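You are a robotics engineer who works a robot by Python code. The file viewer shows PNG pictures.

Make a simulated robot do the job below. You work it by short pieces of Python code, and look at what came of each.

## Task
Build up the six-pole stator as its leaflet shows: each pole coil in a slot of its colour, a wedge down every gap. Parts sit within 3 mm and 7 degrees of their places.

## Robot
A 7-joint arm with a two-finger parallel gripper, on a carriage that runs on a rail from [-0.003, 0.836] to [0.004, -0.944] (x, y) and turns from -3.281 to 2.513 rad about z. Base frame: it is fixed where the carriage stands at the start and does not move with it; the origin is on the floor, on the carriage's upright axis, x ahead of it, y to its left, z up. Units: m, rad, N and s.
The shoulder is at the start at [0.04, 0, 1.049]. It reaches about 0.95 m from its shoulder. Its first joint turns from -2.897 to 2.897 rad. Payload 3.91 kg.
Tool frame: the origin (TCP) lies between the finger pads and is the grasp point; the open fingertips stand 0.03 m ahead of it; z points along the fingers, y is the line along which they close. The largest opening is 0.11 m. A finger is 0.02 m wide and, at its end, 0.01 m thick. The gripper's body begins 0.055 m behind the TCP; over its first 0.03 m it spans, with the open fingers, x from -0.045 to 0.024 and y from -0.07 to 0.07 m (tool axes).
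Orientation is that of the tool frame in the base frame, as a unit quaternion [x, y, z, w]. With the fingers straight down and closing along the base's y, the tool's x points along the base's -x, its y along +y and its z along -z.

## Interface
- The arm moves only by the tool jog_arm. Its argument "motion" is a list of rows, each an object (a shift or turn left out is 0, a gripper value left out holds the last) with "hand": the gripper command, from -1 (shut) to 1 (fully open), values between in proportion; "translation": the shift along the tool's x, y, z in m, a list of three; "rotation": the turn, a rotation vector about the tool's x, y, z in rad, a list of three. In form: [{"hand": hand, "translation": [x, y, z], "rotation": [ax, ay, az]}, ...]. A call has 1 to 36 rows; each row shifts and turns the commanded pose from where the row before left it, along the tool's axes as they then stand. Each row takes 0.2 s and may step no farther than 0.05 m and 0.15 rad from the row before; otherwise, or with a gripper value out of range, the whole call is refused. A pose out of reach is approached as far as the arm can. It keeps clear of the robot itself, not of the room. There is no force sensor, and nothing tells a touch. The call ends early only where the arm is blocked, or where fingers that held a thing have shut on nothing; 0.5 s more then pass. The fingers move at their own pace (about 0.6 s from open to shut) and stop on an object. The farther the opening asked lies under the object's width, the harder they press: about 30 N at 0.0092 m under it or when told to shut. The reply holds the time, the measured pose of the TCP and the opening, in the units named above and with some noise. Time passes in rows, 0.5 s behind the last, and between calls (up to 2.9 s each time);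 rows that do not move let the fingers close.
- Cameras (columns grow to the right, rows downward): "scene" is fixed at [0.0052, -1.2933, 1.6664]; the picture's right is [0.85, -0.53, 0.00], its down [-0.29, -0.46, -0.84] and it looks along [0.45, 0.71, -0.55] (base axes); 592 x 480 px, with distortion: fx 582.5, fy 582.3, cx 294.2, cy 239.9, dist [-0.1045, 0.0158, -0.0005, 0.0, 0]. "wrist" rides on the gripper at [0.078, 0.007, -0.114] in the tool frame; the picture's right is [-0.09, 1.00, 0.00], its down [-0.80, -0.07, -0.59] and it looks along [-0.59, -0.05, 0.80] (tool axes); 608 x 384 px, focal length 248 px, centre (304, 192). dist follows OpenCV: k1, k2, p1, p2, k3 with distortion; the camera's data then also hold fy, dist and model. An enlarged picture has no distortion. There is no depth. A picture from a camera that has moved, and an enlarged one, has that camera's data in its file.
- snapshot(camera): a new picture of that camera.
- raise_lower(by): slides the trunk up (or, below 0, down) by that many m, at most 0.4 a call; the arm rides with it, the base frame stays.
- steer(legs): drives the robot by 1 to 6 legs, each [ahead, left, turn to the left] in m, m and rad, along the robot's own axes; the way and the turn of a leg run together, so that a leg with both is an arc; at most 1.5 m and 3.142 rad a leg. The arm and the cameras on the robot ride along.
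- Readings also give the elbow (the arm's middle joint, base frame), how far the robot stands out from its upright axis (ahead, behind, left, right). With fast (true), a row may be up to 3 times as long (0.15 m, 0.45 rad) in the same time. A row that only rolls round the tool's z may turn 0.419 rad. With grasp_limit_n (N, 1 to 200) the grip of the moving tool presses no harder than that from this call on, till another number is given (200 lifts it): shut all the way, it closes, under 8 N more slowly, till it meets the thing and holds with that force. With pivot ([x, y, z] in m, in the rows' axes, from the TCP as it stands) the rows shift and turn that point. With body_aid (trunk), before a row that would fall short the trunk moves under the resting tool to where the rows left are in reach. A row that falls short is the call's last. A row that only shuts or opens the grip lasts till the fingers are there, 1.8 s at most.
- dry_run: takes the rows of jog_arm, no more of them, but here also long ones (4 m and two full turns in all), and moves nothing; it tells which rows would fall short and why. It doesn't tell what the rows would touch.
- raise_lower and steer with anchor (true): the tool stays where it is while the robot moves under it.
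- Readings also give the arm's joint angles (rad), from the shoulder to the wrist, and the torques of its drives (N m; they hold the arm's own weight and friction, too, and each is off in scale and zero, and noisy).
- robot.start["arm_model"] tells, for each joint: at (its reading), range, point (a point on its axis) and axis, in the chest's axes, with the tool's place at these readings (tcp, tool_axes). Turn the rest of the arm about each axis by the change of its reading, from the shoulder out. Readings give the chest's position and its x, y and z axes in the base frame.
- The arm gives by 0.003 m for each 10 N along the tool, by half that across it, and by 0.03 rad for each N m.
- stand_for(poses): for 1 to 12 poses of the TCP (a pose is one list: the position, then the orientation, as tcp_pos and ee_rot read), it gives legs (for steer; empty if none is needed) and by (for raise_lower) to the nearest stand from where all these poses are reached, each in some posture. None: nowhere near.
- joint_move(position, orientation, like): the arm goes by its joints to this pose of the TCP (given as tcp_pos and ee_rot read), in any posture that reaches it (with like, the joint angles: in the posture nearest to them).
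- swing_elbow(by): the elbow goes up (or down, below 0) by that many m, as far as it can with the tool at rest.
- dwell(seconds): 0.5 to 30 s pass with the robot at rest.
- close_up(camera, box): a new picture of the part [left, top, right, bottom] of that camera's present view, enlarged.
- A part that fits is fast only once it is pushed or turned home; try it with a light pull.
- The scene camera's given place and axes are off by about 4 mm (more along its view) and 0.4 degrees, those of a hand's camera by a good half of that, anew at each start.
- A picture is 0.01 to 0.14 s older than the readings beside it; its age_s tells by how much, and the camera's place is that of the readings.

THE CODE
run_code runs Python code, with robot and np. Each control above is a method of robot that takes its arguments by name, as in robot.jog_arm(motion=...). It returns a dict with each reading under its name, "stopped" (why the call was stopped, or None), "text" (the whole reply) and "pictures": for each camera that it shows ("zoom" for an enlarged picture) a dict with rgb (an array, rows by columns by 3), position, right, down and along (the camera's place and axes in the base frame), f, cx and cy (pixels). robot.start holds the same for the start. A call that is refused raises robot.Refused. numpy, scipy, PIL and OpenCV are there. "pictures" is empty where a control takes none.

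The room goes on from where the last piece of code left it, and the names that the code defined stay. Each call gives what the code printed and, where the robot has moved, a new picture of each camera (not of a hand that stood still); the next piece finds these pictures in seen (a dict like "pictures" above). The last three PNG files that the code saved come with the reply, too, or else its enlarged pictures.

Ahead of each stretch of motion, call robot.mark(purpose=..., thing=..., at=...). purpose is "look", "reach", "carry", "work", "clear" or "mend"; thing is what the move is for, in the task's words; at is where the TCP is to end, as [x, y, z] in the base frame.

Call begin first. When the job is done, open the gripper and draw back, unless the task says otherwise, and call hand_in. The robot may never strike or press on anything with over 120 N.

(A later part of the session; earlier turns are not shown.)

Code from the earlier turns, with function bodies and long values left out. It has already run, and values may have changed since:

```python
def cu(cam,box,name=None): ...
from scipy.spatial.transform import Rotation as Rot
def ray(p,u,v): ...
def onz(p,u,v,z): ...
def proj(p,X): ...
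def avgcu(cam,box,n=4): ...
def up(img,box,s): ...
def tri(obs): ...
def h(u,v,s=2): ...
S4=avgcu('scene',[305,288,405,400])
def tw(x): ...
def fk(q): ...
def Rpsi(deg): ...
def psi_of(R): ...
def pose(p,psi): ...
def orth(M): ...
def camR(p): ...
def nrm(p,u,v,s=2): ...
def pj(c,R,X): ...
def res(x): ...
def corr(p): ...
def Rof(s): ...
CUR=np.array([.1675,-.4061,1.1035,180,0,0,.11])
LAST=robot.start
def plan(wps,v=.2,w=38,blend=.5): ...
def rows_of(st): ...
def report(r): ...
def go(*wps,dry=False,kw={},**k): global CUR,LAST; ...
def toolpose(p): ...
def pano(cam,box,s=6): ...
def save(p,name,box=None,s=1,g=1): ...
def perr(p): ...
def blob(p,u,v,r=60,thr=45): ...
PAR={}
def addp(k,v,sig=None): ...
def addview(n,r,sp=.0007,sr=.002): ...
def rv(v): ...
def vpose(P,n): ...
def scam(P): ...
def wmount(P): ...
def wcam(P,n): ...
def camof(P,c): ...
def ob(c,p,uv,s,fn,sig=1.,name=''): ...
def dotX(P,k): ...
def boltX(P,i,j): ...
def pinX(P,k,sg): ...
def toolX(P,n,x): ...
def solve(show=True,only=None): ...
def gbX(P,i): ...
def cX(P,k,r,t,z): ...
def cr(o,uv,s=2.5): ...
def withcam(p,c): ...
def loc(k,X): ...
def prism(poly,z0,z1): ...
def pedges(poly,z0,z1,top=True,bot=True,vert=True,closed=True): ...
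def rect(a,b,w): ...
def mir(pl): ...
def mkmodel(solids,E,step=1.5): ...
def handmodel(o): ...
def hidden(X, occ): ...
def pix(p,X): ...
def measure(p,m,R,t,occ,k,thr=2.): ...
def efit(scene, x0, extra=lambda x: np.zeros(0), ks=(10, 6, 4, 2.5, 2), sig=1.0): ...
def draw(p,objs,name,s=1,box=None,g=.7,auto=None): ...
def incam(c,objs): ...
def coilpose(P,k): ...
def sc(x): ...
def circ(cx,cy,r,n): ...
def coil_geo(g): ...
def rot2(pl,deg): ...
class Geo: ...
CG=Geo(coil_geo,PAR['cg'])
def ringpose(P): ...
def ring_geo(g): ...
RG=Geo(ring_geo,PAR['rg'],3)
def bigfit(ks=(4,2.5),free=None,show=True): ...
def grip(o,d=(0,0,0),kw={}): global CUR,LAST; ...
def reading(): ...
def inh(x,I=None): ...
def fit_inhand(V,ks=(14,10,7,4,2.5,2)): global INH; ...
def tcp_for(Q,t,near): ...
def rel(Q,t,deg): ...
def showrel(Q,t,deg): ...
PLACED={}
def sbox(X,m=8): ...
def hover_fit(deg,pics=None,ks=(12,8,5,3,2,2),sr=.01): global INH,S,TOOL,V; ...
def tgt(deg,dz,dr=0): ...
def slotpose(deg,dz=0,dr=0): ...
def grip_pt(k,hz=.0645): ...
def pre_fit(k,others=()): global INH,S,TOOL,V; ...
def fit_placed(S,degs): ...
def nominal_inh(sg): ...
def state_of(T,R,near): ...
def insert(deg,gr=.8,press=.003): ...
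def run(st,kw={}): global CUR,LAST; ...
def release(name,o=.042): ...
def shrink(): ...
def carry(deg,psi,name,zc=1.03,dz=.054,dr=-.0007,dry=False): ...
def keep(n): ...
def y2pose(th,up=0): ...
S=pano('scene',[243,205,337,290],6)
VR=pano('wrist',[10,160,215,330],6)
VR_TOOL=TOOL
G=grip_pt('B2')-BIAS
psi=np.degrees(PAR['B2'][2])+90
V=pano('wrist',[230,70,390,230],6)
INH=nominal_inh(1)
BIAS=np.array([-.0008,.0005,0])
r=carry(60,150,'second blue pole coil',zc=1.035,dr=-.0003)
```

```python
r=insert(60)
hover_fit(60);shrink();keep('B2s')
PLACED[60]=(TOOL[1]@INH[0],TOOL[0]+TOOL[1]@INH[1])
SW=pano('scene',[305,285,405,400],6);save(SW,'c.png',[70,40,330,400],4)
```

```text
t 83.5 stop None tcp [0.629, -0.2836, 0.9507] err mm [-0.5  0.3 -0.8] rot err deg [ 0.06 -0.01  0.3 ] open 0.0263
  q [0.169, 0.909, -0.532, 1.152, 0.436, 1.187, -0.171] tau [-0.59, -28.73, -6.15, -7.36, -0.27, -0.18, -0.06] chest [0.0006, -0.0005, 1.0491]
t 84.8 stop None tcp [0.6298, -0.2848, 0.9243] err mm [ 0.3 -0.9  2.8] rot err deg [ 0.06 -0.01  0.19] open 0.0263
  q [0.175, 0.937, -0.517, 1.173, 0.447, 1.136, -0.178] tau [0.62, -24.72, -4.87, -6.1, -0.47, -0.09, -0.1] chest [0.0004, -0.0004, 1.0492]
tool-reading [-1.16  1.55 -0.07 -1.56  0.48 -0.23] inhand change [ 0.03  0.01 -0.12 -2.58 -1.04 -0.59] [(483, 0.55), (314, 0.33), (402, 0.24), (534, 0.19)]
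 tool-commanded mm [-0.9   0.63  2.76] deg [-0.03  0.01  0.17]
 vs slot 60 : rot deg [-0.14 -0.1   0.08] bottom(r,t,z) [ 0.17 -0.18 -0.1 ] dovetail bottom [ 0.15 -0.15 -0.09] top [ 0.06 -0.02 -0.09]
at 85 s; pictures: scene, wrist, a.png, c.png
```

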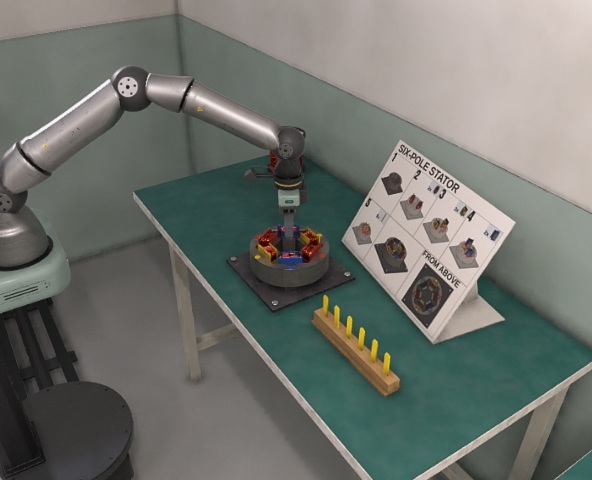

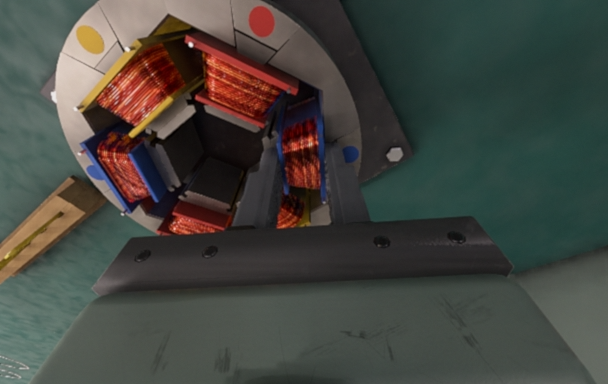

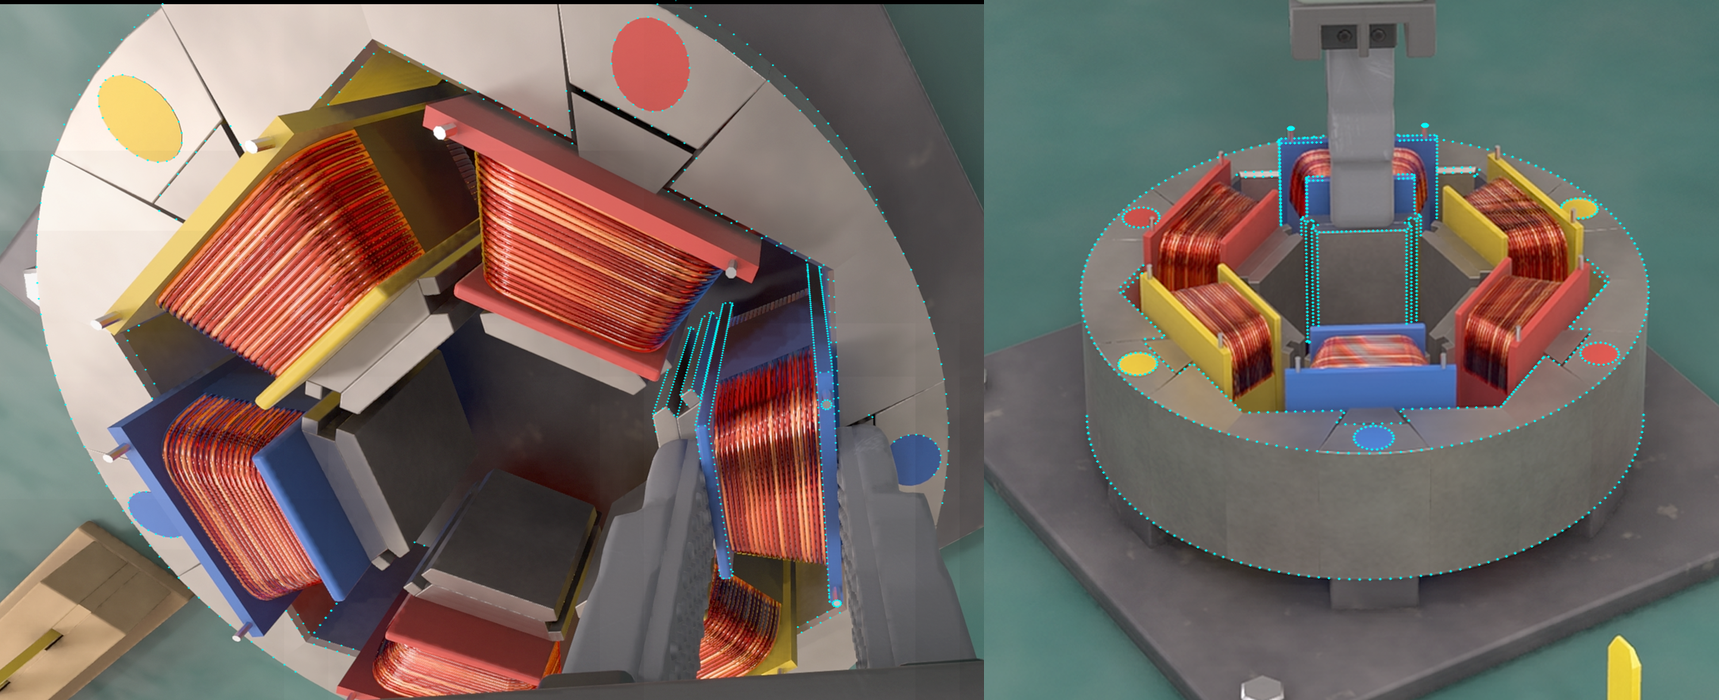

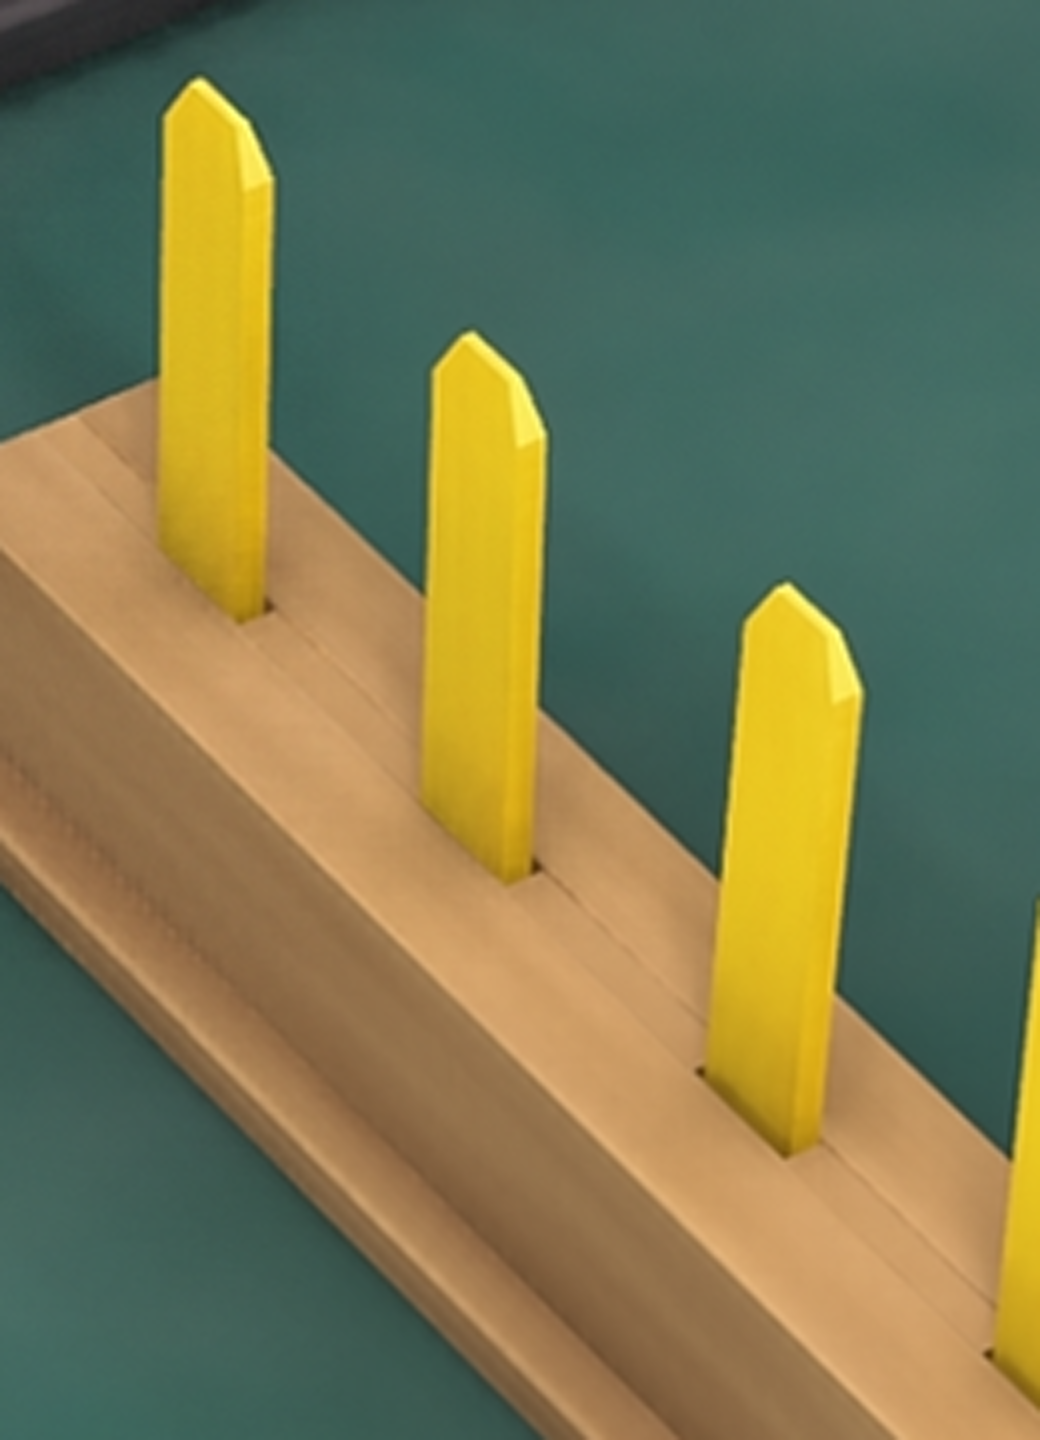

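```python
def wedge_geo(g):
    W,T,tl,w,t,L=g*1e3
    a=[(-t,-w),(t,-w),(t,w),(-t,w)];b=[(-T,-W),(T,-W),(T,W),(-T,W)]
    S=[np.r_[prism(a,-L,0),prism(b,-L+tl,-tl)]];E=pedges(a,-L,0,vert=False)+pedges(b,-L+tl,-tl)
    for p,q in zip(a,b): E+=[[[*p,0],[*q,-tl]],[[*p,-L],[*q,-L+tl]]]
    return S,E
WGP=np.array([5.8,1.45,5,3.2,.55,77])*1e-3;WG=Geo(wedge_geo,WGP,.8)
def camT(TOOL):
    p,Q=wmount(PAR);return TOOL[0]+TOOL[1]@p,TOOL[1]@Q
qs=withcam(S4,'S');qw=withcam(VR,camT(VR_TOOL))
print('rack top',tri([(qs,*h(237,199)),(qw,945,168)]),tri([(qs,*h(876,836)),(qw,199,711)]))
print('rack base top',tri([(qs,*h(217,279)),(qw,982,56)]))
sc_t=[(340,67),(436,157),(548,245),(652,343),(764,447),(868,561)];w_t=[None,(556,657),(437,757),(311,836),(198,907),(77,964)]
for a,b in zip(sc_t,w_t):
    if b: print(tri([(qs,*h(*a)),(qw,*b)]))
zr=tri([(qs,*h(237,199)),(qw,945,168)])[0][2]
RK=[onz(qs,*h(*uv),zr) for uv in [(237,199),(876,836),(973,783)]];RK.append(RK[0]+RK[2]-RK[1]);print(np.array(RK))
```

```text
rack top (array([ 0.5476, -0.5173,  0.8493]), [np.float64(4.384988625258991e-05), np.float64(4.3849886252701163e-05)]) (array([ 0.5483, -0.7668,  0.8492]), [np.float64(0.00015099214128480205), np.float64(0.0001509921412848306)])
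rack base top (array([ 0.542 , -0.5169,  0.8247]), [np.float64(0.00029938259446085825), np.float64(0.0002993825944605423)])
(array([ 0.5596, -0.5829,  0.9046]), [np.float64(8.70874806731752e-05), np.float64(8.708748067293715e-05)])
(array([ 0.5632, -0.6226,  0.9046]), [np.float64(5.5404668545604287e-05), np.float64(5.540466854554455e-05)])
(array([ 0.5631, -0.6621,  0.9045]), [np.float64(9.976871492332016e-07), np.float64(9.976871491033965e-07)])
(array([ 0.5633, -0.7023,  0.9044]), [np.float64(7.705574762836983e-05), np.float64(7.705574762834172e-05)])
(array([ 0.5602, -0.7419,  0.9044]), [np.float64(1.9425488132277836e-06), np.float64(1.942548813016921e-06)])
[[ 0.5476 -0.5173  0.8493]
 [ 0.548  -0.7669  0.8493]
 [ 0.576  -0.7664  0.8493]
 [ 0.5756 -0.5168  0.8493]]
at 85 s; pictures: none, as the robot has not moved
```

```python
WGP[5]=.08;WG.set(WGP)
RACK=mkmodel([prism([tuple(p[:2]*1e3) for p in RK],821,850.3)],[])
W0_=[]
for i,a in enumerate(sc_t):
    top=onz(qs,*h(*a),.9045);base=np.array([.5617+.00007*i,-.542-.04*i,.838]);z=top-base;z/=np.linalg.norm(z)
    x_=np.cross([0,1,0],z);x_/=np.linalg.norm(x_);W0_.append((np.stack([x_,np.cross(z,x_),z],1),top))
SW['ks']=.6;hm=handmodel(.0266)
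def wp(x,i): return rv(x[6*i+3:6*i+6])@W0_[i][0],W0_[i][1]+x[6*i:6*i+3]
def sc(x):
    m=WG.at(np.r_[WGP[:5]+x[36:41],.08]);O=[(m,*wp(x,i)) for i in range(6)]+[(RACK,np.eye(3),np.zeros(3))]
    return [(SW,incam(scam(PAR),O)),(VR,incam(camT(VR_TOOL),O+[(hm,*VR_TOOL[::-1])]))]
x,sd,info=efit(sc,np.zeros(41),lambda x:x/np.r_[np.tile([.001]*3+[.03]*3,6),[.001]*5],ks=(8,5,3,2,2))
WGP[:5]+=x[36:];WG.set(WGP);print(WGP*1e3,info);WED=[wp(x,i) for i in range(6)]
for R_,t_ in WED: print(t_,np.degrees(Rot.from_matrix(R_).as_rotvec()).round(2),'bottom',t_+R_@[0,0,-.08])
x[36:]=0;draw(*sc(x)[1],'a.png',1.5,box=[50,250,970,990])
# channels from the placed coils, using the last wrist views
def fit_all(views,degs=(0,60,120,180,240,300),held=None):
    base={d:PLACED[d] for d in degs};n=len(degs)
    def ps(x,i,d):
        Q,t=base[d];R_=Q@rv(x[6*i+3:6*i+6]);c=np.array([0,0,.06]);return R_,t+Q@(x[6*i:6*i+3]+c)-R_@c
    def sc(x):
        O=[(CG.m,*ps(x,i,d)) for i,d in enumerate(degs)]+[(RG.m,*ringpose(PAR))];out=[]
        for j,(V,S,TL,o) in enumerate(views):
            y=x[6*n+6*j:6*n+6*j+6];T=(TL[0]+y[:3],rv(y[3:])@TL[1]);Oh=O+[(o,*T[::-1])]
            out+=[(V,incam(camT(T),Oh)),(S,incam(scam(PAR),Oh))]
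        return out
    x,sd,info=efit(sc,np.zeros(6*n+6*len(views)),lambda x:x/np.r_[np.tile([.0003]*3+[.004]*3,n),np.tile([.0005]*3+[.002]*3,len(views))],ks=(5,3,2))
    for i,d in enumerate(degs): PLACED[d]=ps(x,i,d);showrel(*PLACED[d],d)
    print(info);return sc(x)
s_=fit_all([(V,S,TOOL,hm)]);draw(*s_[0],'b.png',1.6,box=[550,300,1400,1100])
def channel(deg,z=.063):
    a=PLACED[(deg-30)%360];b=PLACED[(deg+30)%360]
    A=a[1]+a[0]@[-.0310,.01505,z];B=b[1]+b[0]@[-.0310,-.01505,z];return (A+B)/2,B-A
for d in range(30,360,60):
    c,w_=channel(d);c2,_=channel(d,.013);Q=rv([0,0,np.radians(d)+PAR['ring'][3]]);print(d,c,(Q.T@(c-PAR['ring'][:3])*1e3).round(2),(Q.T@(c2-PAR['ring'][:3])*1e3).round(2),(Q.T@w_*1e3).round(2))
```

```text
[ 6.109   1.4818  5.067   3.4805  0.6406 80.    ] [(231, 0.19), (229, 0.17), (215, 0.15), (231, 0.16), (218, 0.13), (218, 0.12), (102, 0.12), (18, 0.13), (183, 0.05), (231, 0.1), (235, 0.12)]
[ 0.5597 -0.542   0.9041] [ 0.11 -1.25  0.21] bottom [ 0.5614 -0.5418  0.8242]
[ 0.5594 -0.5825  0.9047] [ 0.73 -1.65 -0.04] bottom [ 0.5617 -0.5815  0.8247]
[ 0.5629 -0.6223  0.9045] [ 0.28  1.03 -0.04] bottom [ 0.5615 -0.6219  0.8245]
[ 0.5634 -0.6619  0.904 ] [0.01 1.23 0.06] bottom [ 0.5617 -0.6618  0.824 ]
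[ 0.5635 -0.7018  0.904 ] [0.01 1.2  0.08] bottom [ 0.5618 -0.7018  0.824 ]
[ 0.5604 -0.7418  0.9039] [ 0.02 -1.17 -0.02] bottom [ 0.562  -0.7418  0.8239]
 vs slot 0 : rot deg [ 0.12 -0.25 -0.27] bottom(r,t,z) [-0.18  0.07 -0.24] dovetail bottom [-0.24  0.02 -0.22] top [-0.46 -0.08 -0.22]
 vs slot 60 : rot deg [-0.17 -0.13  0.07] bottom(r,t,z) [ 0.16 -0.2  -0.07] dovetail bottom [ 0.13 -0.16 -0.06] top [ 0.02 -0.01 -0.06]
 vs slot 120 : rot deg [ 0.04 -0.14  0.09] bottom(r,t,z) [-0.3   0.06 -0.22] dovetail bottom [-0.34  0.06 -0.21] top [-0.46  0.02 -0.21]
 vs slot 180 : rot deg [-0.1  -0.1  -0.04] bottom(r,t,z) [ 0.52  0.23 -0.23] dovetail bottom [ 0.49  0.25 -0.23] top [ 0.4   0.34 -0.23]
 vs slot 240 : rot deg [-0.03 -0.06  0.41] bottom(r,t,z) [ 0.44 -0.3  -0.32] dovetail bottom [ 0.43 -0.26 -0.31] top [ 0.37 -0.24 -0.31]
 vs slot 300 : rot deg [-0.02 -0.04  0.08] bottom(r,t,z) [-0.09 -0.06 -0.37] dovetail bottom [-0.09 -0.05 -0.36] top [-0.13 -0.04 -0.36]
[(36, 0.49), (484, 0.56), (277, 0.49), (428, 0.62), (364, 0.37), (363, 0.37), (318, 0.36), (254, 0.12), (405, 0.23), (256, 0.19), (305, 0.22), (224, 0.22), (301, 0.27), (534, 0.19)]
30 [ 0.6357 -0.3115  0.894 ] [40.66  0.12 -0.32] [ 40.87   0.07 -50.32] [ 0.35 12.04  0.25]
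90 [ 0.6006 -0.2915  0.8939] [40.58 -0.15 -0.35] [ 40.64  -0.19 -50.35] [-0.33 12.13 -0.12]
150 [ 0.5652 -0.3122  0.8939] [40.64  0.36 -0.38] [ 40.77   0.33 -50.38] [ 0.59 12.63  0.03]
210 [ 0.5648 -0.3529  0.8939] [41.38 -0.04 -0.43] [ 41.43  -0.09 -50.43] [ 0.12 12.05 -0.03]
270 [ 0.6004 -0.3728  0.8938] [40.75 -0.34 -0.47] [ 40.79  -0.37 -50.47] [-0.04 12.76 -0.02]
330 [ 0.6357 -0.3523  0.8938] [40.44 -0.1  -0.5 ] [ 40.52  -0.01 -50.5 ] [-0.32 12.15 -0.02]
at 85 s; pictures: a.png, b.png
```

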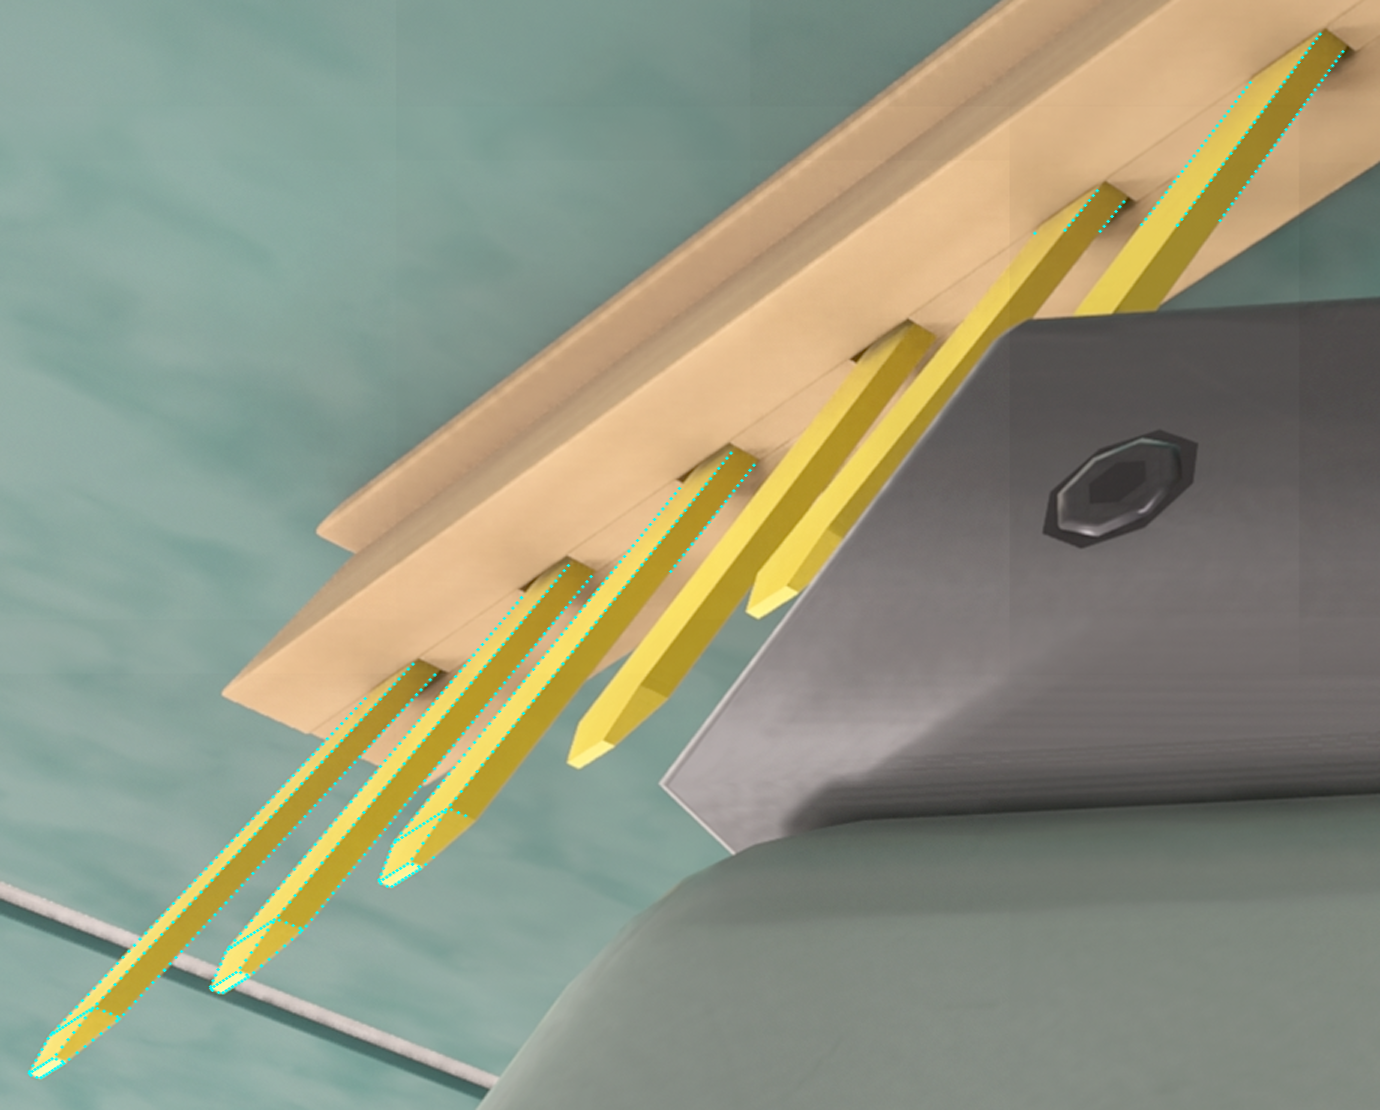

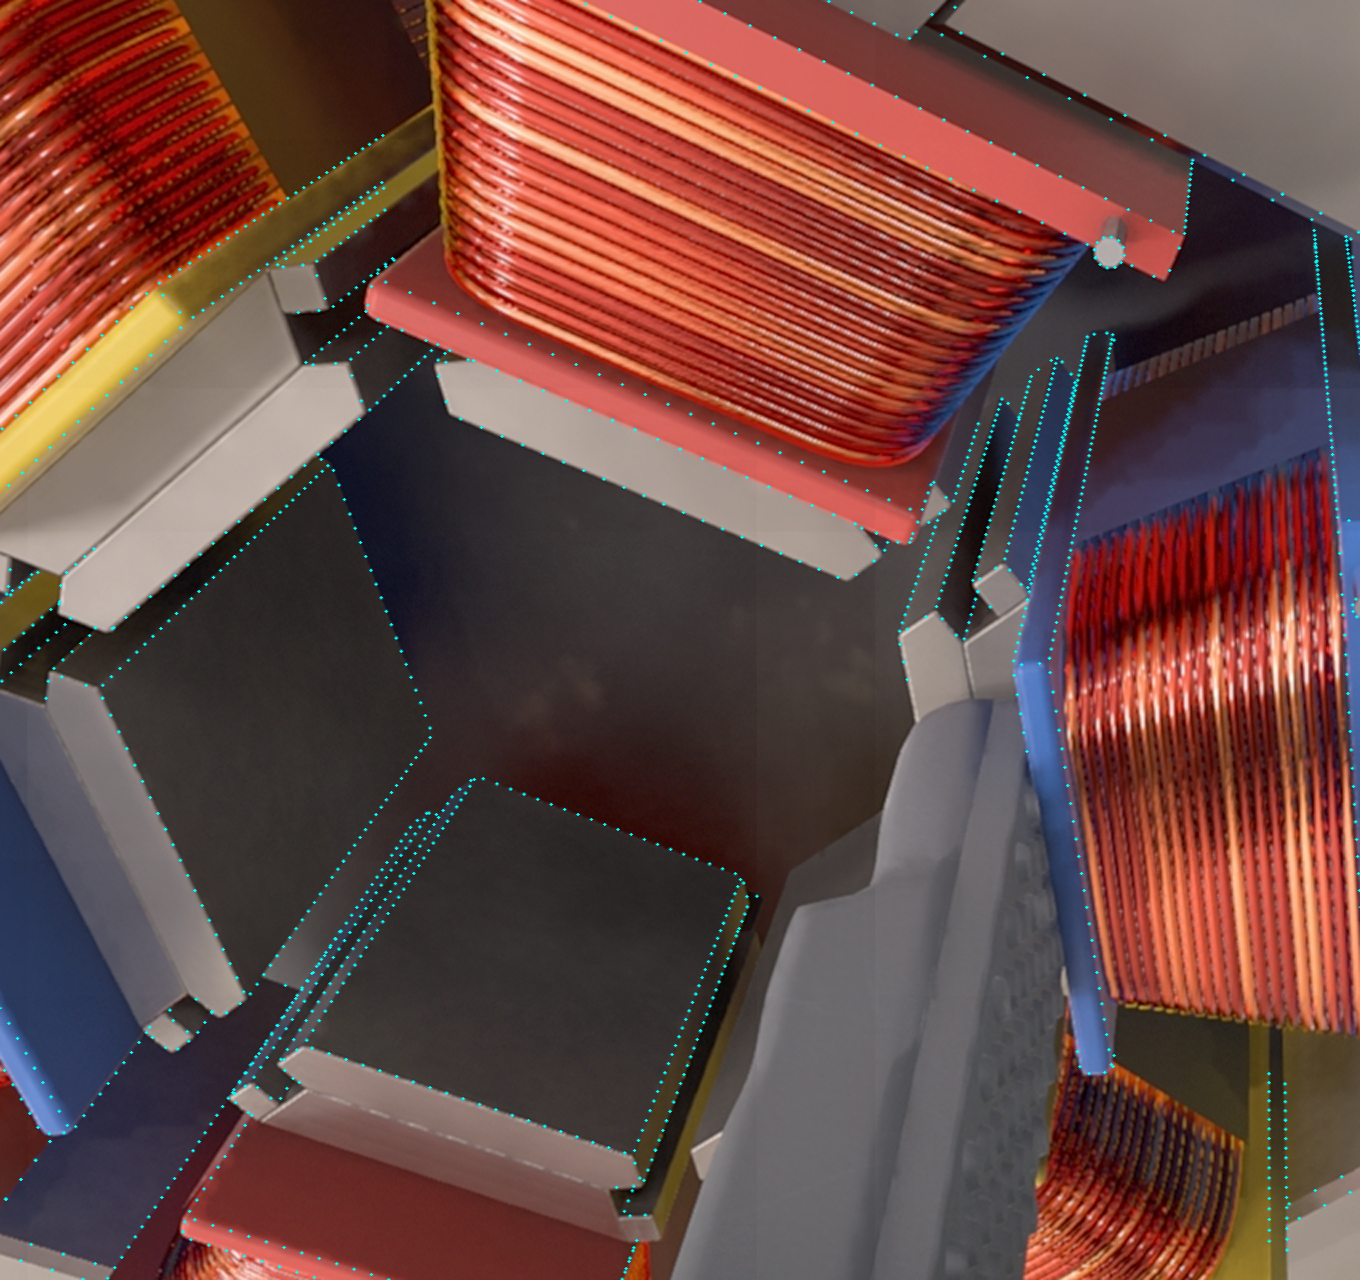

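```python
r=release('second blue pole coil')
robot.mark(purpose='reach',thing='wedge',at=[.5606,-.7418,.9177])
r=go(dict(z=.955,v=.1),dict(z=.965,v=.1,psi=146),dict(p=[.5595,-.302,.968],psi=90,lean=[0,0],o=.018))
V=pano('wrist',[40,0,570,235],5);S=pano('scene',[243,195,337,290],6);S['ks']=.6
def fit_tool(V,objs,ks=(12,8,5,3,2),T0=None):
    global TOOL
    T,R=reading() if T0 is None else T0;hm=handmodel(LAST['opening']+.0005)
    def sc(x): TL=(T+x[:3],rv(x[3:])@R);return [(V,incam(camT(TL),objs+[(hm,*TL[::-1])]))]
    x,sd,info=efit(sc,np.zeros(6),lambda x:x/np.array([.001]*3+[.002]*3),ks=ks);TOOL=(T+x[:3],rv(x[3:])@R)
    print(' tool-commanded mm',((TOOL[0]-CUR[:3])*1e3).round(2),'deg',np.degrees(Rot.from_matrix(TOOL[1]@Rof(CUR).T).as_rotvec()).round(2),info);return sc(x)[0]
def stator(): return [(RG.m,*ringpose(PAR))]+[(CG.m,*v) for v in PLACED.values()]
fit_tool(V,stator())
s_=fit_all([(V,S,TOOL,handmodel(.0185))]);draw(*s_[0],'a.png',.7,auto=6)
def chans():
    for d in range(30,360,60):
        c,w_=channel(d);c2,_=channel(d,.013);Q=rv([0,0,np.radians(d)+PAR['ring'][3]]);print(d,(Q.T@(c-PAR['ring'][:3])*1e3).round(2),(Q.T@(c2-PAR['ring'][:3])*1e3).round(2),(Q.T@w_*1e3).round(2))
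chans()
before=LAST
r=robot.steer(legs=[[.0017,-.44,0]]);print(r['text']);LAST=r
```

```text
t 85.5 stop None tcp [0.6299, -0.2849, 0.9243] err mm [ 0.4 -1.   0.1] rot err deg [ 0.06 -0.01  0.19] open 0.0422
  q [0.175, 0.937, -0.517, 1.171, 0.447, 1.138, -0.178] tau [-0.47, -25.18, -4.72, -5.65, -0.23, -0.01, -0.07] chest [0.0003, -0.0004, 1.0491]
t 88.4 stop None tcp [0.5587, -0.3008, 0.9677] err mm [-0.8  1.2 -0.3] rot err deg [ 0.16 -0.   -0.08] open 0.0174
  q [0.061, 0.815, -0.77, 1.408, 0.588, 1.154, 0.66] tau [0.09, -21.26, -6.15, -5.63, -0.24, 0.12, -0.13] chest [-0.0001, -0.0006, 1.0484]
 tool-commanded mm [-1.1   0.79 -0.82] deg [ 0.1  -0.02 -0.08] [(402, 0.29), (311, 0.36), (373, 0.54), (396, 0.6), (301, 0.61), (111, 0.3), (614, 0.35)]
 vs slot 0 : rot deg [-0.04 -0.23 -0.29] bottom(r,t,z) [-0.19 -0.08 -0.17] dovetail bottom [-0.24 -0.09 -0.16] top [-0.44 -0.05 -0.16]
 vs slot 60 : rot deg [ 0.03 -0.11  0.1 ] bottom(r,t,z) [ 0.12 -0.16 -0.27] dovetail bottom [ 0.09 -0.16 -0.27] top [-0.   -0.18 -0.27]
 vs slot 120 : rot deg [ 0.03 -0.12  0.07] bottom(r,t,z) [-0.33  0.05 -0.29] dovetail bottom [-0.36  0.05 -0.28] top [-0.46  0.03 -0.28]
 vs slot 180 : rot deg [-0.02  0.02 -0.08] bottom(r,t,z) [ 0.39  0.28 -0.36] dovetail bottom [ 0.39  0.28 -0.36] top [ 0.41  0.3  -0.36]
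 vs slot 240 : rot deg [0.03 0.03 0.43] bottom(r,t,z) [ 0.24 -0.27 -0.42] dovetail bottom [ 0.25 -0.25 -0.42] top [ 0.27 -0.28 -0.42]
 vs slot 300 : rot deg [ 0.05 -0.03 -0.25] bottom(r,t,z) [-0.12 -0.16 -0.38] dovetail bottom [-0.12 -0.19 -0.38] top [-0.15 -0.23 -0.38]
[(397, 0.48), (610, 0.4), (310, 0.3), (297, 0.54), (131, 0.29), (326, 0.29), (402, 0.3), (253, 0.13), (469, 0.22), (233, 0.15), (303, 0.23), (220, 0.21), (305, 0.29), (526, 0.2)]
30 [40.73  0.04 -0.42] [ 40.84   0.01 -50.42] [ 0.39 11.84 -0.04]
90 [40.52 -0.22 -0.45] [ 40.61  -0.2  -50.45] [-0.23 12.29 -0.03]
150 [40.65  0.36 -0.44] [ 40.7    0.33 -50.44] [ 0.59 12.61  0.01]
210 [41.36 -0.1  -0.48] [ 41.33  -0.09 -50.48] [ 0.06 11.97 -0.06]
270 [40.64 -0.36 -0.5 ] [ 40.64  -0.32 -50.5 ] [-0.01 12.71 -0.01]
330 [40.47 -0.09 -0.43] [ 40.59  -0.04 -50.43] [-0.4  12.21  0.09]
clock: 91.2
tcp_pos: [0.5583, -0.7488, 0.9676]
ee_rot: [0.71, 0.704, 0.002, -0.001]
opening: 0.0174
joint angles: [0.061, 0.815, -0.77, 1.408, 0.588, 1.155, 0.658]
joint torques: [0.08, -21.36, -6.91, -5.3, -0.25, 0.04, -0.08]
elbow: [0.3327, -0.4882, 1.2887]
trunk travel left (down, up): [-0.494, 0.096]
robot x, y, heading: [0.0058, -0.4446, -0.006]
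stands out: [0.616, 0.209, 1.49, 0.712]
chest position: [0.0032, -0.4444, 1.0487]
chest axes: [[1.0, -0.0077, -0.0002], [0.0077, 1.0, -0.0001], [0.0003, 0.0001, 1.0]]
at 91 s; pictures: scene, wrist, a.png
```

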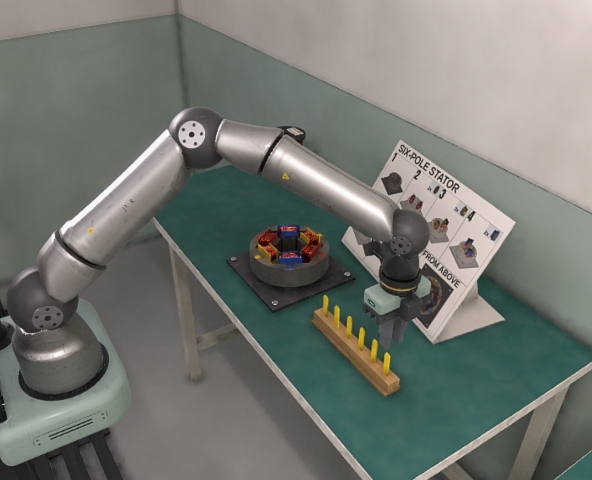

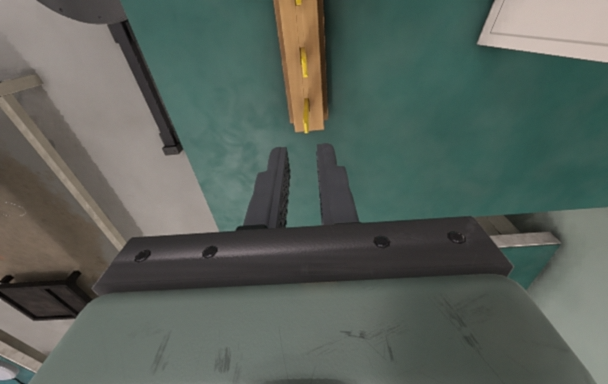

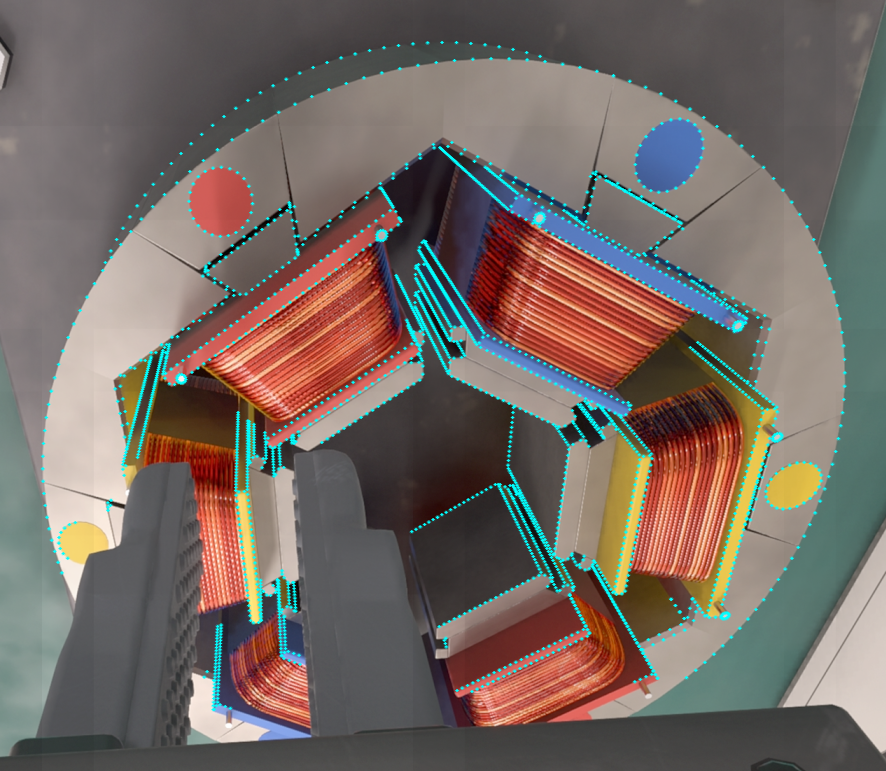

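```python
V=pano('wrist',[240,0,370,230],6);S=pano('scene',[345,270,435,400],6);S['ks']=.6
T,R=reading();print(psi_of(R),toolpose(V)[0],psi_of(toolpose(V)[1]))
def rackobjs(idx): return [(WG.m,*WED[i]) for i in idx]+[(RACKE,np.eye(3),np.zeros(3))]
rp=[tuple(p[:2]*1e3) for p in RK]
RACKE=mkmodel([prism(rp,821,849.3)],pedges(rp,826,849.3,bot=False),3)
hm=handmodel(.0175)
draw(V,incam(camT((T,R)),rackobjs(range(6))+[(hm,R,T)]),'a.png',1)
draw(S,incam(scam(PAR),rackobjs(range(6))+[(hm,R,T)]),'b.png',1.6)
```

```text
89.51392866433297 [ 0.5607 -0.7489  0.9684] 89.73532689896089
at 91 s; pictures: a.png, b.png
```

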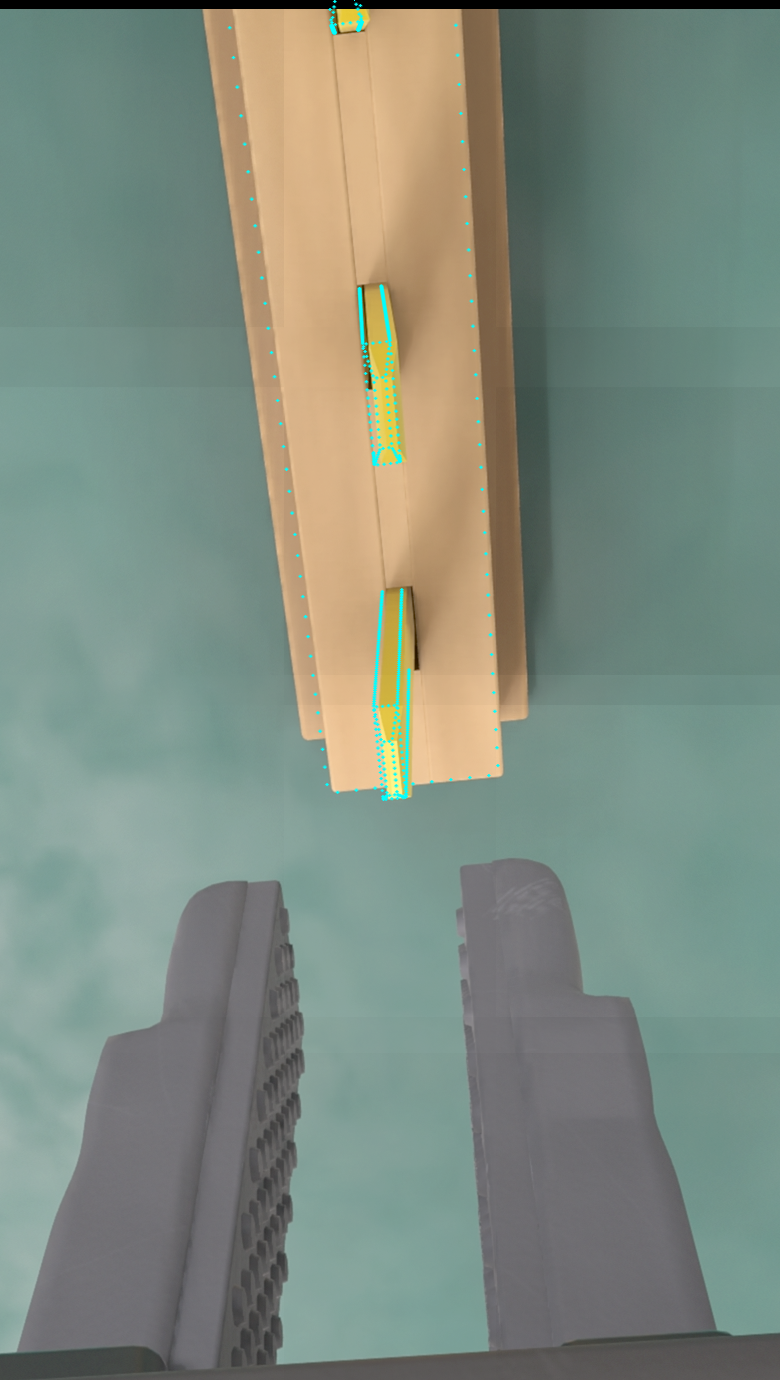

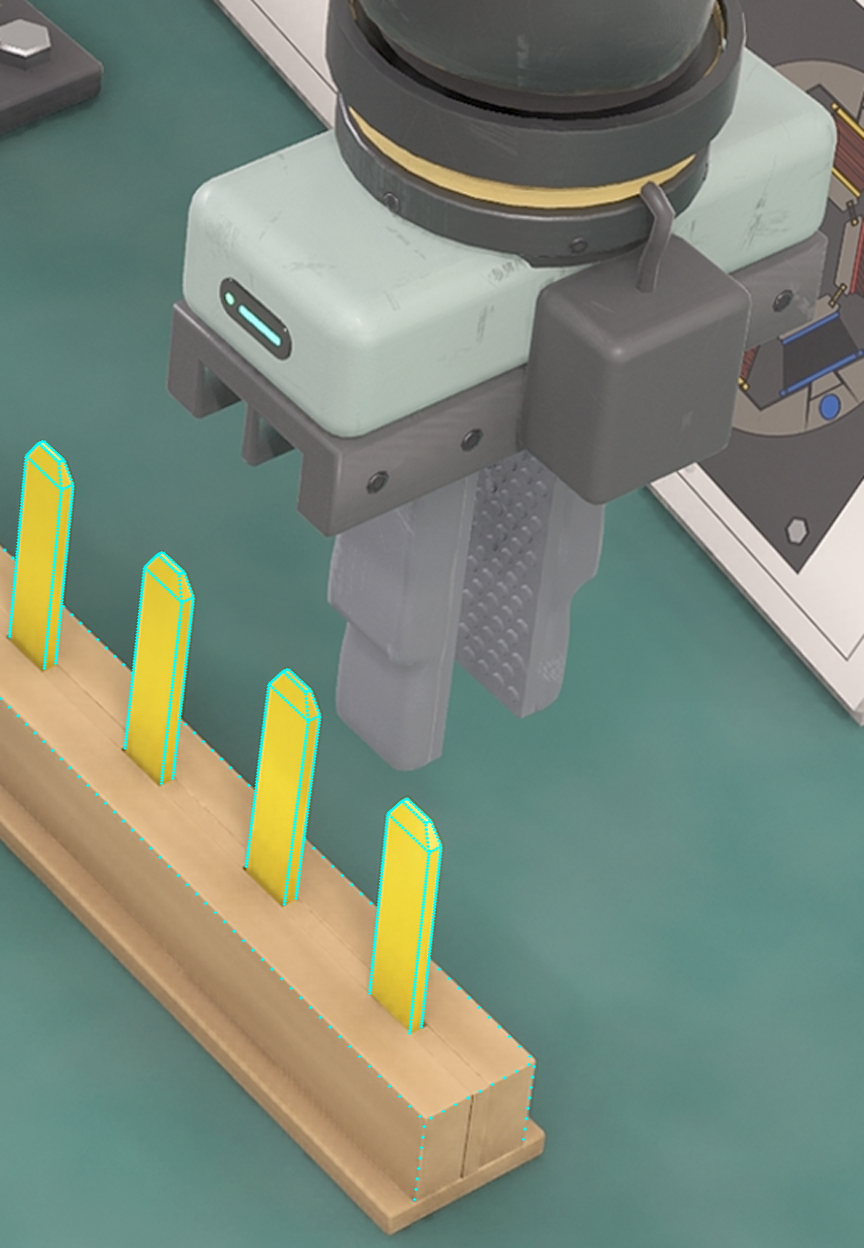

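```python
CUR[:3]=T;CUR[3]=89.6
s_=fit_tool(V,rackobjs([4,5]),T0=(T+[-.0008,0,0],R))
print(TOOL[0],psi_of(TOOL[1]))
BIAS=np.array([-.0009,.0006,0]);CUR[:3]=TOOL[0]-BIAS+[0,0,.0005];CUR[3]=psi_of(TOOL[1])+.05
DEPTH=.016
def wgrip(i):
    R_,t_=WED[i];b=t_+R_@[0,0,-.068];g=t_+R_@[0,0,-.01];return np.array([b[0],g[1],.9043-DEPTH+PAR['L'][0]])
def wpre(i):
    global V,S
    V=pano('wrist',[250,0,360,230],6);s_=fit_tool(V,rackobjs([j for j in LEFT if abs(j-i)<=1]),ks=(8,5,3,2),T0=(CUR[:3]+BIAS+[0,0,.0007],Rof(CUR)));draw(*s_,'a.png',.7)
    print(' grip target in tool',(TOOL[1].T@(wgrip(i)-TOOL[0])*1e3).round(2))
LEFT=list(range(6))
G=wgrip(5)-BIAS-[0,0,.0005];robot.mark(purpose='reach',thing='wedge',at=G.tolist())
r=go(dict(p=G+[0,0,.028],psi=90.1,v=.07),dict(p=G,v=.06),blend=.4)
wpre(5)
```

```text
tool-commanded mm [-0.6  -0.2  -0.69] deg [ 0.24 -0.02 -0.06] [(228, 0.48), (263, 0.19), (75, 0.11)]
[ 0.5577 -0.749   0.9669] 89.537369514182
t 93.1 stop None tcp [0.563, -0.7421, 0.9168] err mm [0.3 0.3 0.2] rot err deg [ 0.08 -0.08  0.06] open 0.0174
  q [0.066, 0.873, -0.724, 1.447, 0.621, 1.061, 0.641] tau [-0.41, -22.56, -6.65, -4.94, -0.21, 0.07, -0.09] chest [0.003, -0.4449, 1.0487]
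 tool-commanded mm [-0.46  0.7  -0.34] deg [ 0.02  0.05 -0.05] [(252, 0.46), (259, 0.18), (62, 0.15)]
 grip target in tool [-0.1  -0.44 -0.84]
at 93 s; pictures: scene, wrist, a.png
```

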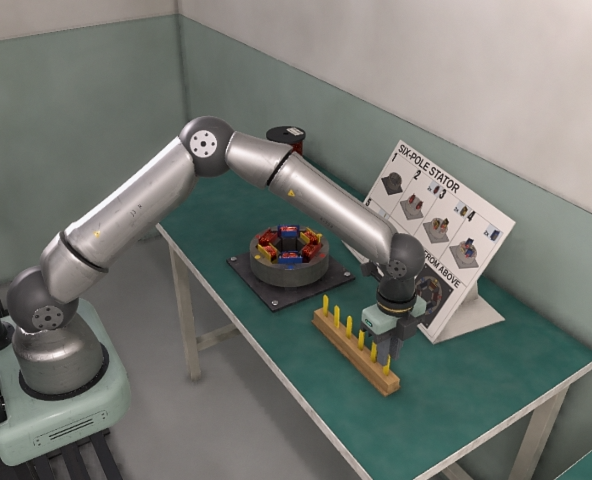

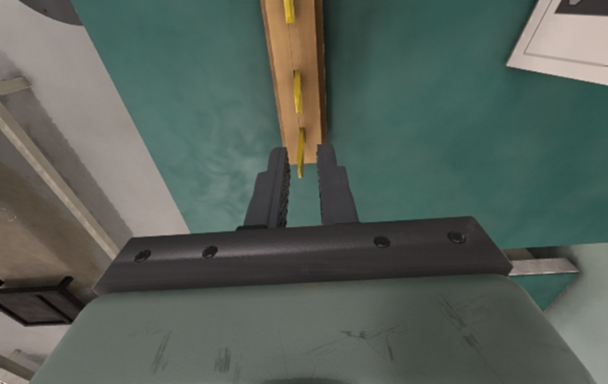

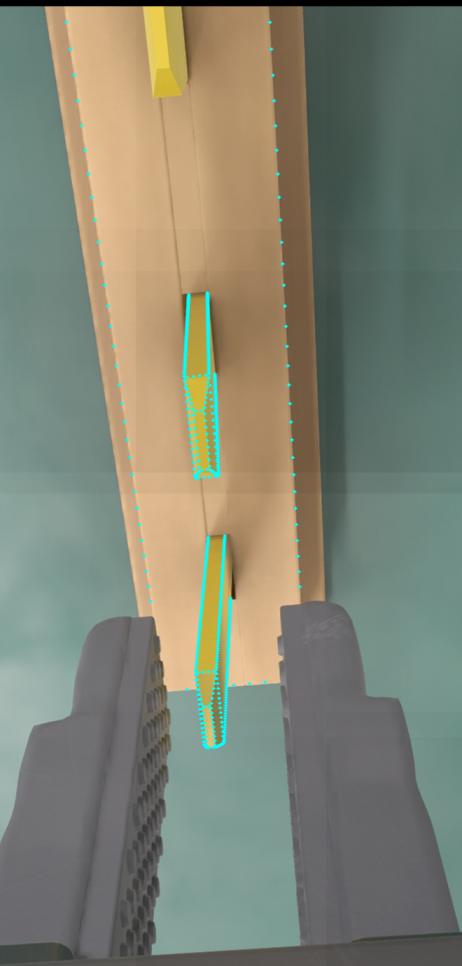

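```python
def wnominal(i):
    R_,t_=WED[i];Q=TOOL[1].T@R_;t=TOOL[1].T@(t_-TOOL[0]);t[1]=0
    z=Q[:,2].copy();z[1]=0;z/=np.linalg.norm(z);x_=np.array([0,np.sign(Q[1,0]),0]);return np.stack([x_,np.cross(z,x_),z],1),t
def gappose(deg,zb,psi):
    c,w_=channel(deg);a=np.radians(deg)+PAR['ring'][3]
    a2=np.arctan2(w_[1],w_[0])-np.pi/2;a+=.5*((a2-a+np.pi)%(2*np.pi)-np.pi)
    Q=rv([0,0,a]);
    if (Rpsi(psi)@INH[0][:,0])@Q[:,0]<0: Q=Q@np.diag([-1.,-1,1])
    return Q,np.array([c[0],c[1],zb+.08])
def wcarry(deg,psi,zc=1.03):
    robot.mark(purpose='carry',thing='wedge',at=tcp_for(*gappose(deg,.846,psi),psi)['p'].tolist())
    w=tcp_for(*gappose(deg,.8975,psi),psi);w['p']=w['p']-BIAS;print(w)
    return go(dict(d=[0,0,.028],v=.1),dict(z=zc,v=.15),dict(p=[*w['p'][:2],zc-.008],psi=w['psi'],lean=w['lean']),dict(**w,v=.05),w=41)
WPIV=np.array([0,0,-.01]);DONE={}
def wfit(deg,pics=False,ks=(12,8,5,3,2,2)):
    global INH,TOOL,V,S
    T,R=reading();T=(T+CUR[:3]+BIAS)/2 if np.linalg.norm(T-CUR[:3])<.003 else T
    if not pics:
        V=pano('wrist',[70,0,540,235],5);S=pano('scene',[243,195,337,290],6)
    S['ks']=.6;hm=handmodel(LAST['opening']+.001);R0,t0=INH
    def wi(x): Q=rv(x[3:])@R0;return Q,t0+R0@WPIV+x[:3]-Q@WPIV
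    def sc(x):
        TL=(T+x[:3],rv(x[3:6])@R);Q,t=wi(x[6:]);O=[(WG.m,TL[1]@Q,TL[0]+TL[1]@t),(hm,*TL[::-1])]+stator()+[({**WG.m,'P':np.zeros((0,3))},*v) for v in DONE.values()]
        return [(V,incam(camT(TL),O)),(S,incam(scam(PAR),O))]
    x,sd,info=efit(sc,np.zeros(12),lambda x:x/np.array([.0007]*3+[.002]*3+[.0005,.0002,.0005,.01,.01,.003]),ks=ks);s=sc(x)
    INH=wi(x[6:]);TOOL=(T+x[:3],rv(x[3:6])@R)
    print('inhand change',(x[6:]*1e3).round(2),info[0],info[len(info)//2])
    print(' tool-commanded mm',((TOOL[0]-CUR[:3])*1e3).round(2),'deg',np.degrees(Rot.from_matrix(TOOL[1]@Rof(CUR).T).as_rotvec()).round(2))
    wrel(TOOL[1]@INH[0],TOOL[0]+TOOL[1]@INH[1],deg)
    c=channel(deg)[0];u=proj(withcam(V,camT(TOOL)),c)[0].astype(int);draw(*s[0],'a.png',1.5,box=[u[0]-240,max(0,u[1]-200),u[0]+240,u[1]+280])
    u=proj(withcam(S,'S'),c)[0].astype(int);draw(s[1][0],[s[1][1][0]]+[({**m,'P':np.zeros((0,3))},a,b) for m,a,b in s[1][1][1:]],'b.png',2.4,box=[max(0,u[0]-120),max(0,u[1]-190),u[0]+120,u[1]+100]);shrink()
def wrel(Q,t,deg):
    Qg=rv([0,0,np.radians(deg)+PAR['ring'][3]]);c=channel(deg)[0];Rr=Qg.T@Q
    if Rr[0,0]<0: Rr=Rr@np.diag([-1.,-1,1])
    print(' wedge vs gap',deg,'rot',np.degrees(Rot.from_matrix(Rr).as_rotvec()).round(2),'low tip (r,t,z)',(Qg.T@(t+Q@[0,0,-.08]-c)*1e3).round(2),'top',(Qg.T@(t-c)*1e3).round(2))
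r=grip(0);INH=wnominal(5);print(INH);assert .001<r['opening']<.0045
LEFT.remove(5);BIAS=np.array([-.0007,.0006,0])
r=wcarry(30,120)
wfit(30)
```

```text
t 93.6 stop None tcp [0.563, -0.7422, 0.9168] err mm [0.3 0.2 0.2] rot err deg [ 0.08 -0.08  0.06] open 0.0019
  q [0.066, 0.873, -0.724, 1.447, 0.623, 1.061, 0.641] tau [0.06, -22.31, -6.39, -4.91, -0.13, 0.09, -0.08] chest [0.0018, -0.4441, 1.0505]
(array([[ 0.    ,  1.    , -0.0001],
       [ 1.    ,  0.    ,  0.    ],
       [ 0.    , -0.0001, -1.    ]]), array([-0.0001,  0.    ,  0.0123]))
{'p': array([ 0.6364, -0.3121,  0.9898]), 'psi': np.float64(119.25295845028023), 'lean': array([-0.0001, -0.    ])}
t 98.1 stop None tcp [0.6366, -0.3121, 0.9911] err mm [ 0.2 -0.   1.3] rot err deg [ 0.16  0.04 -0.02] open 0.0019
  q [-0.6, 0.763, -0.625, 1.342, 0.454, 1.178, 0.99] tau [-0.04, -22.07, -4.82, -5.57, -0.18, 0.04, -0.11] chest [0.0018, -0.444, 1.0501]
inhand change [-0.22  0.09 -1.22  0.44 -1.13  0.85] (147, 0.22) (195, 0.07)
 tool-commanded mm [-0.69  0.35  0.74] deg [ 0.17 -0.03 -0.05]
 wedge vs gap 30 rot [ 0.07 -0.08 -1.04] low tip (r,t,z) [ 0.11 -0.32  5.6 ] top [-0.01 -0.41 85.6 ]
at 98 s; pictures: scene, wrist, a.png
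```

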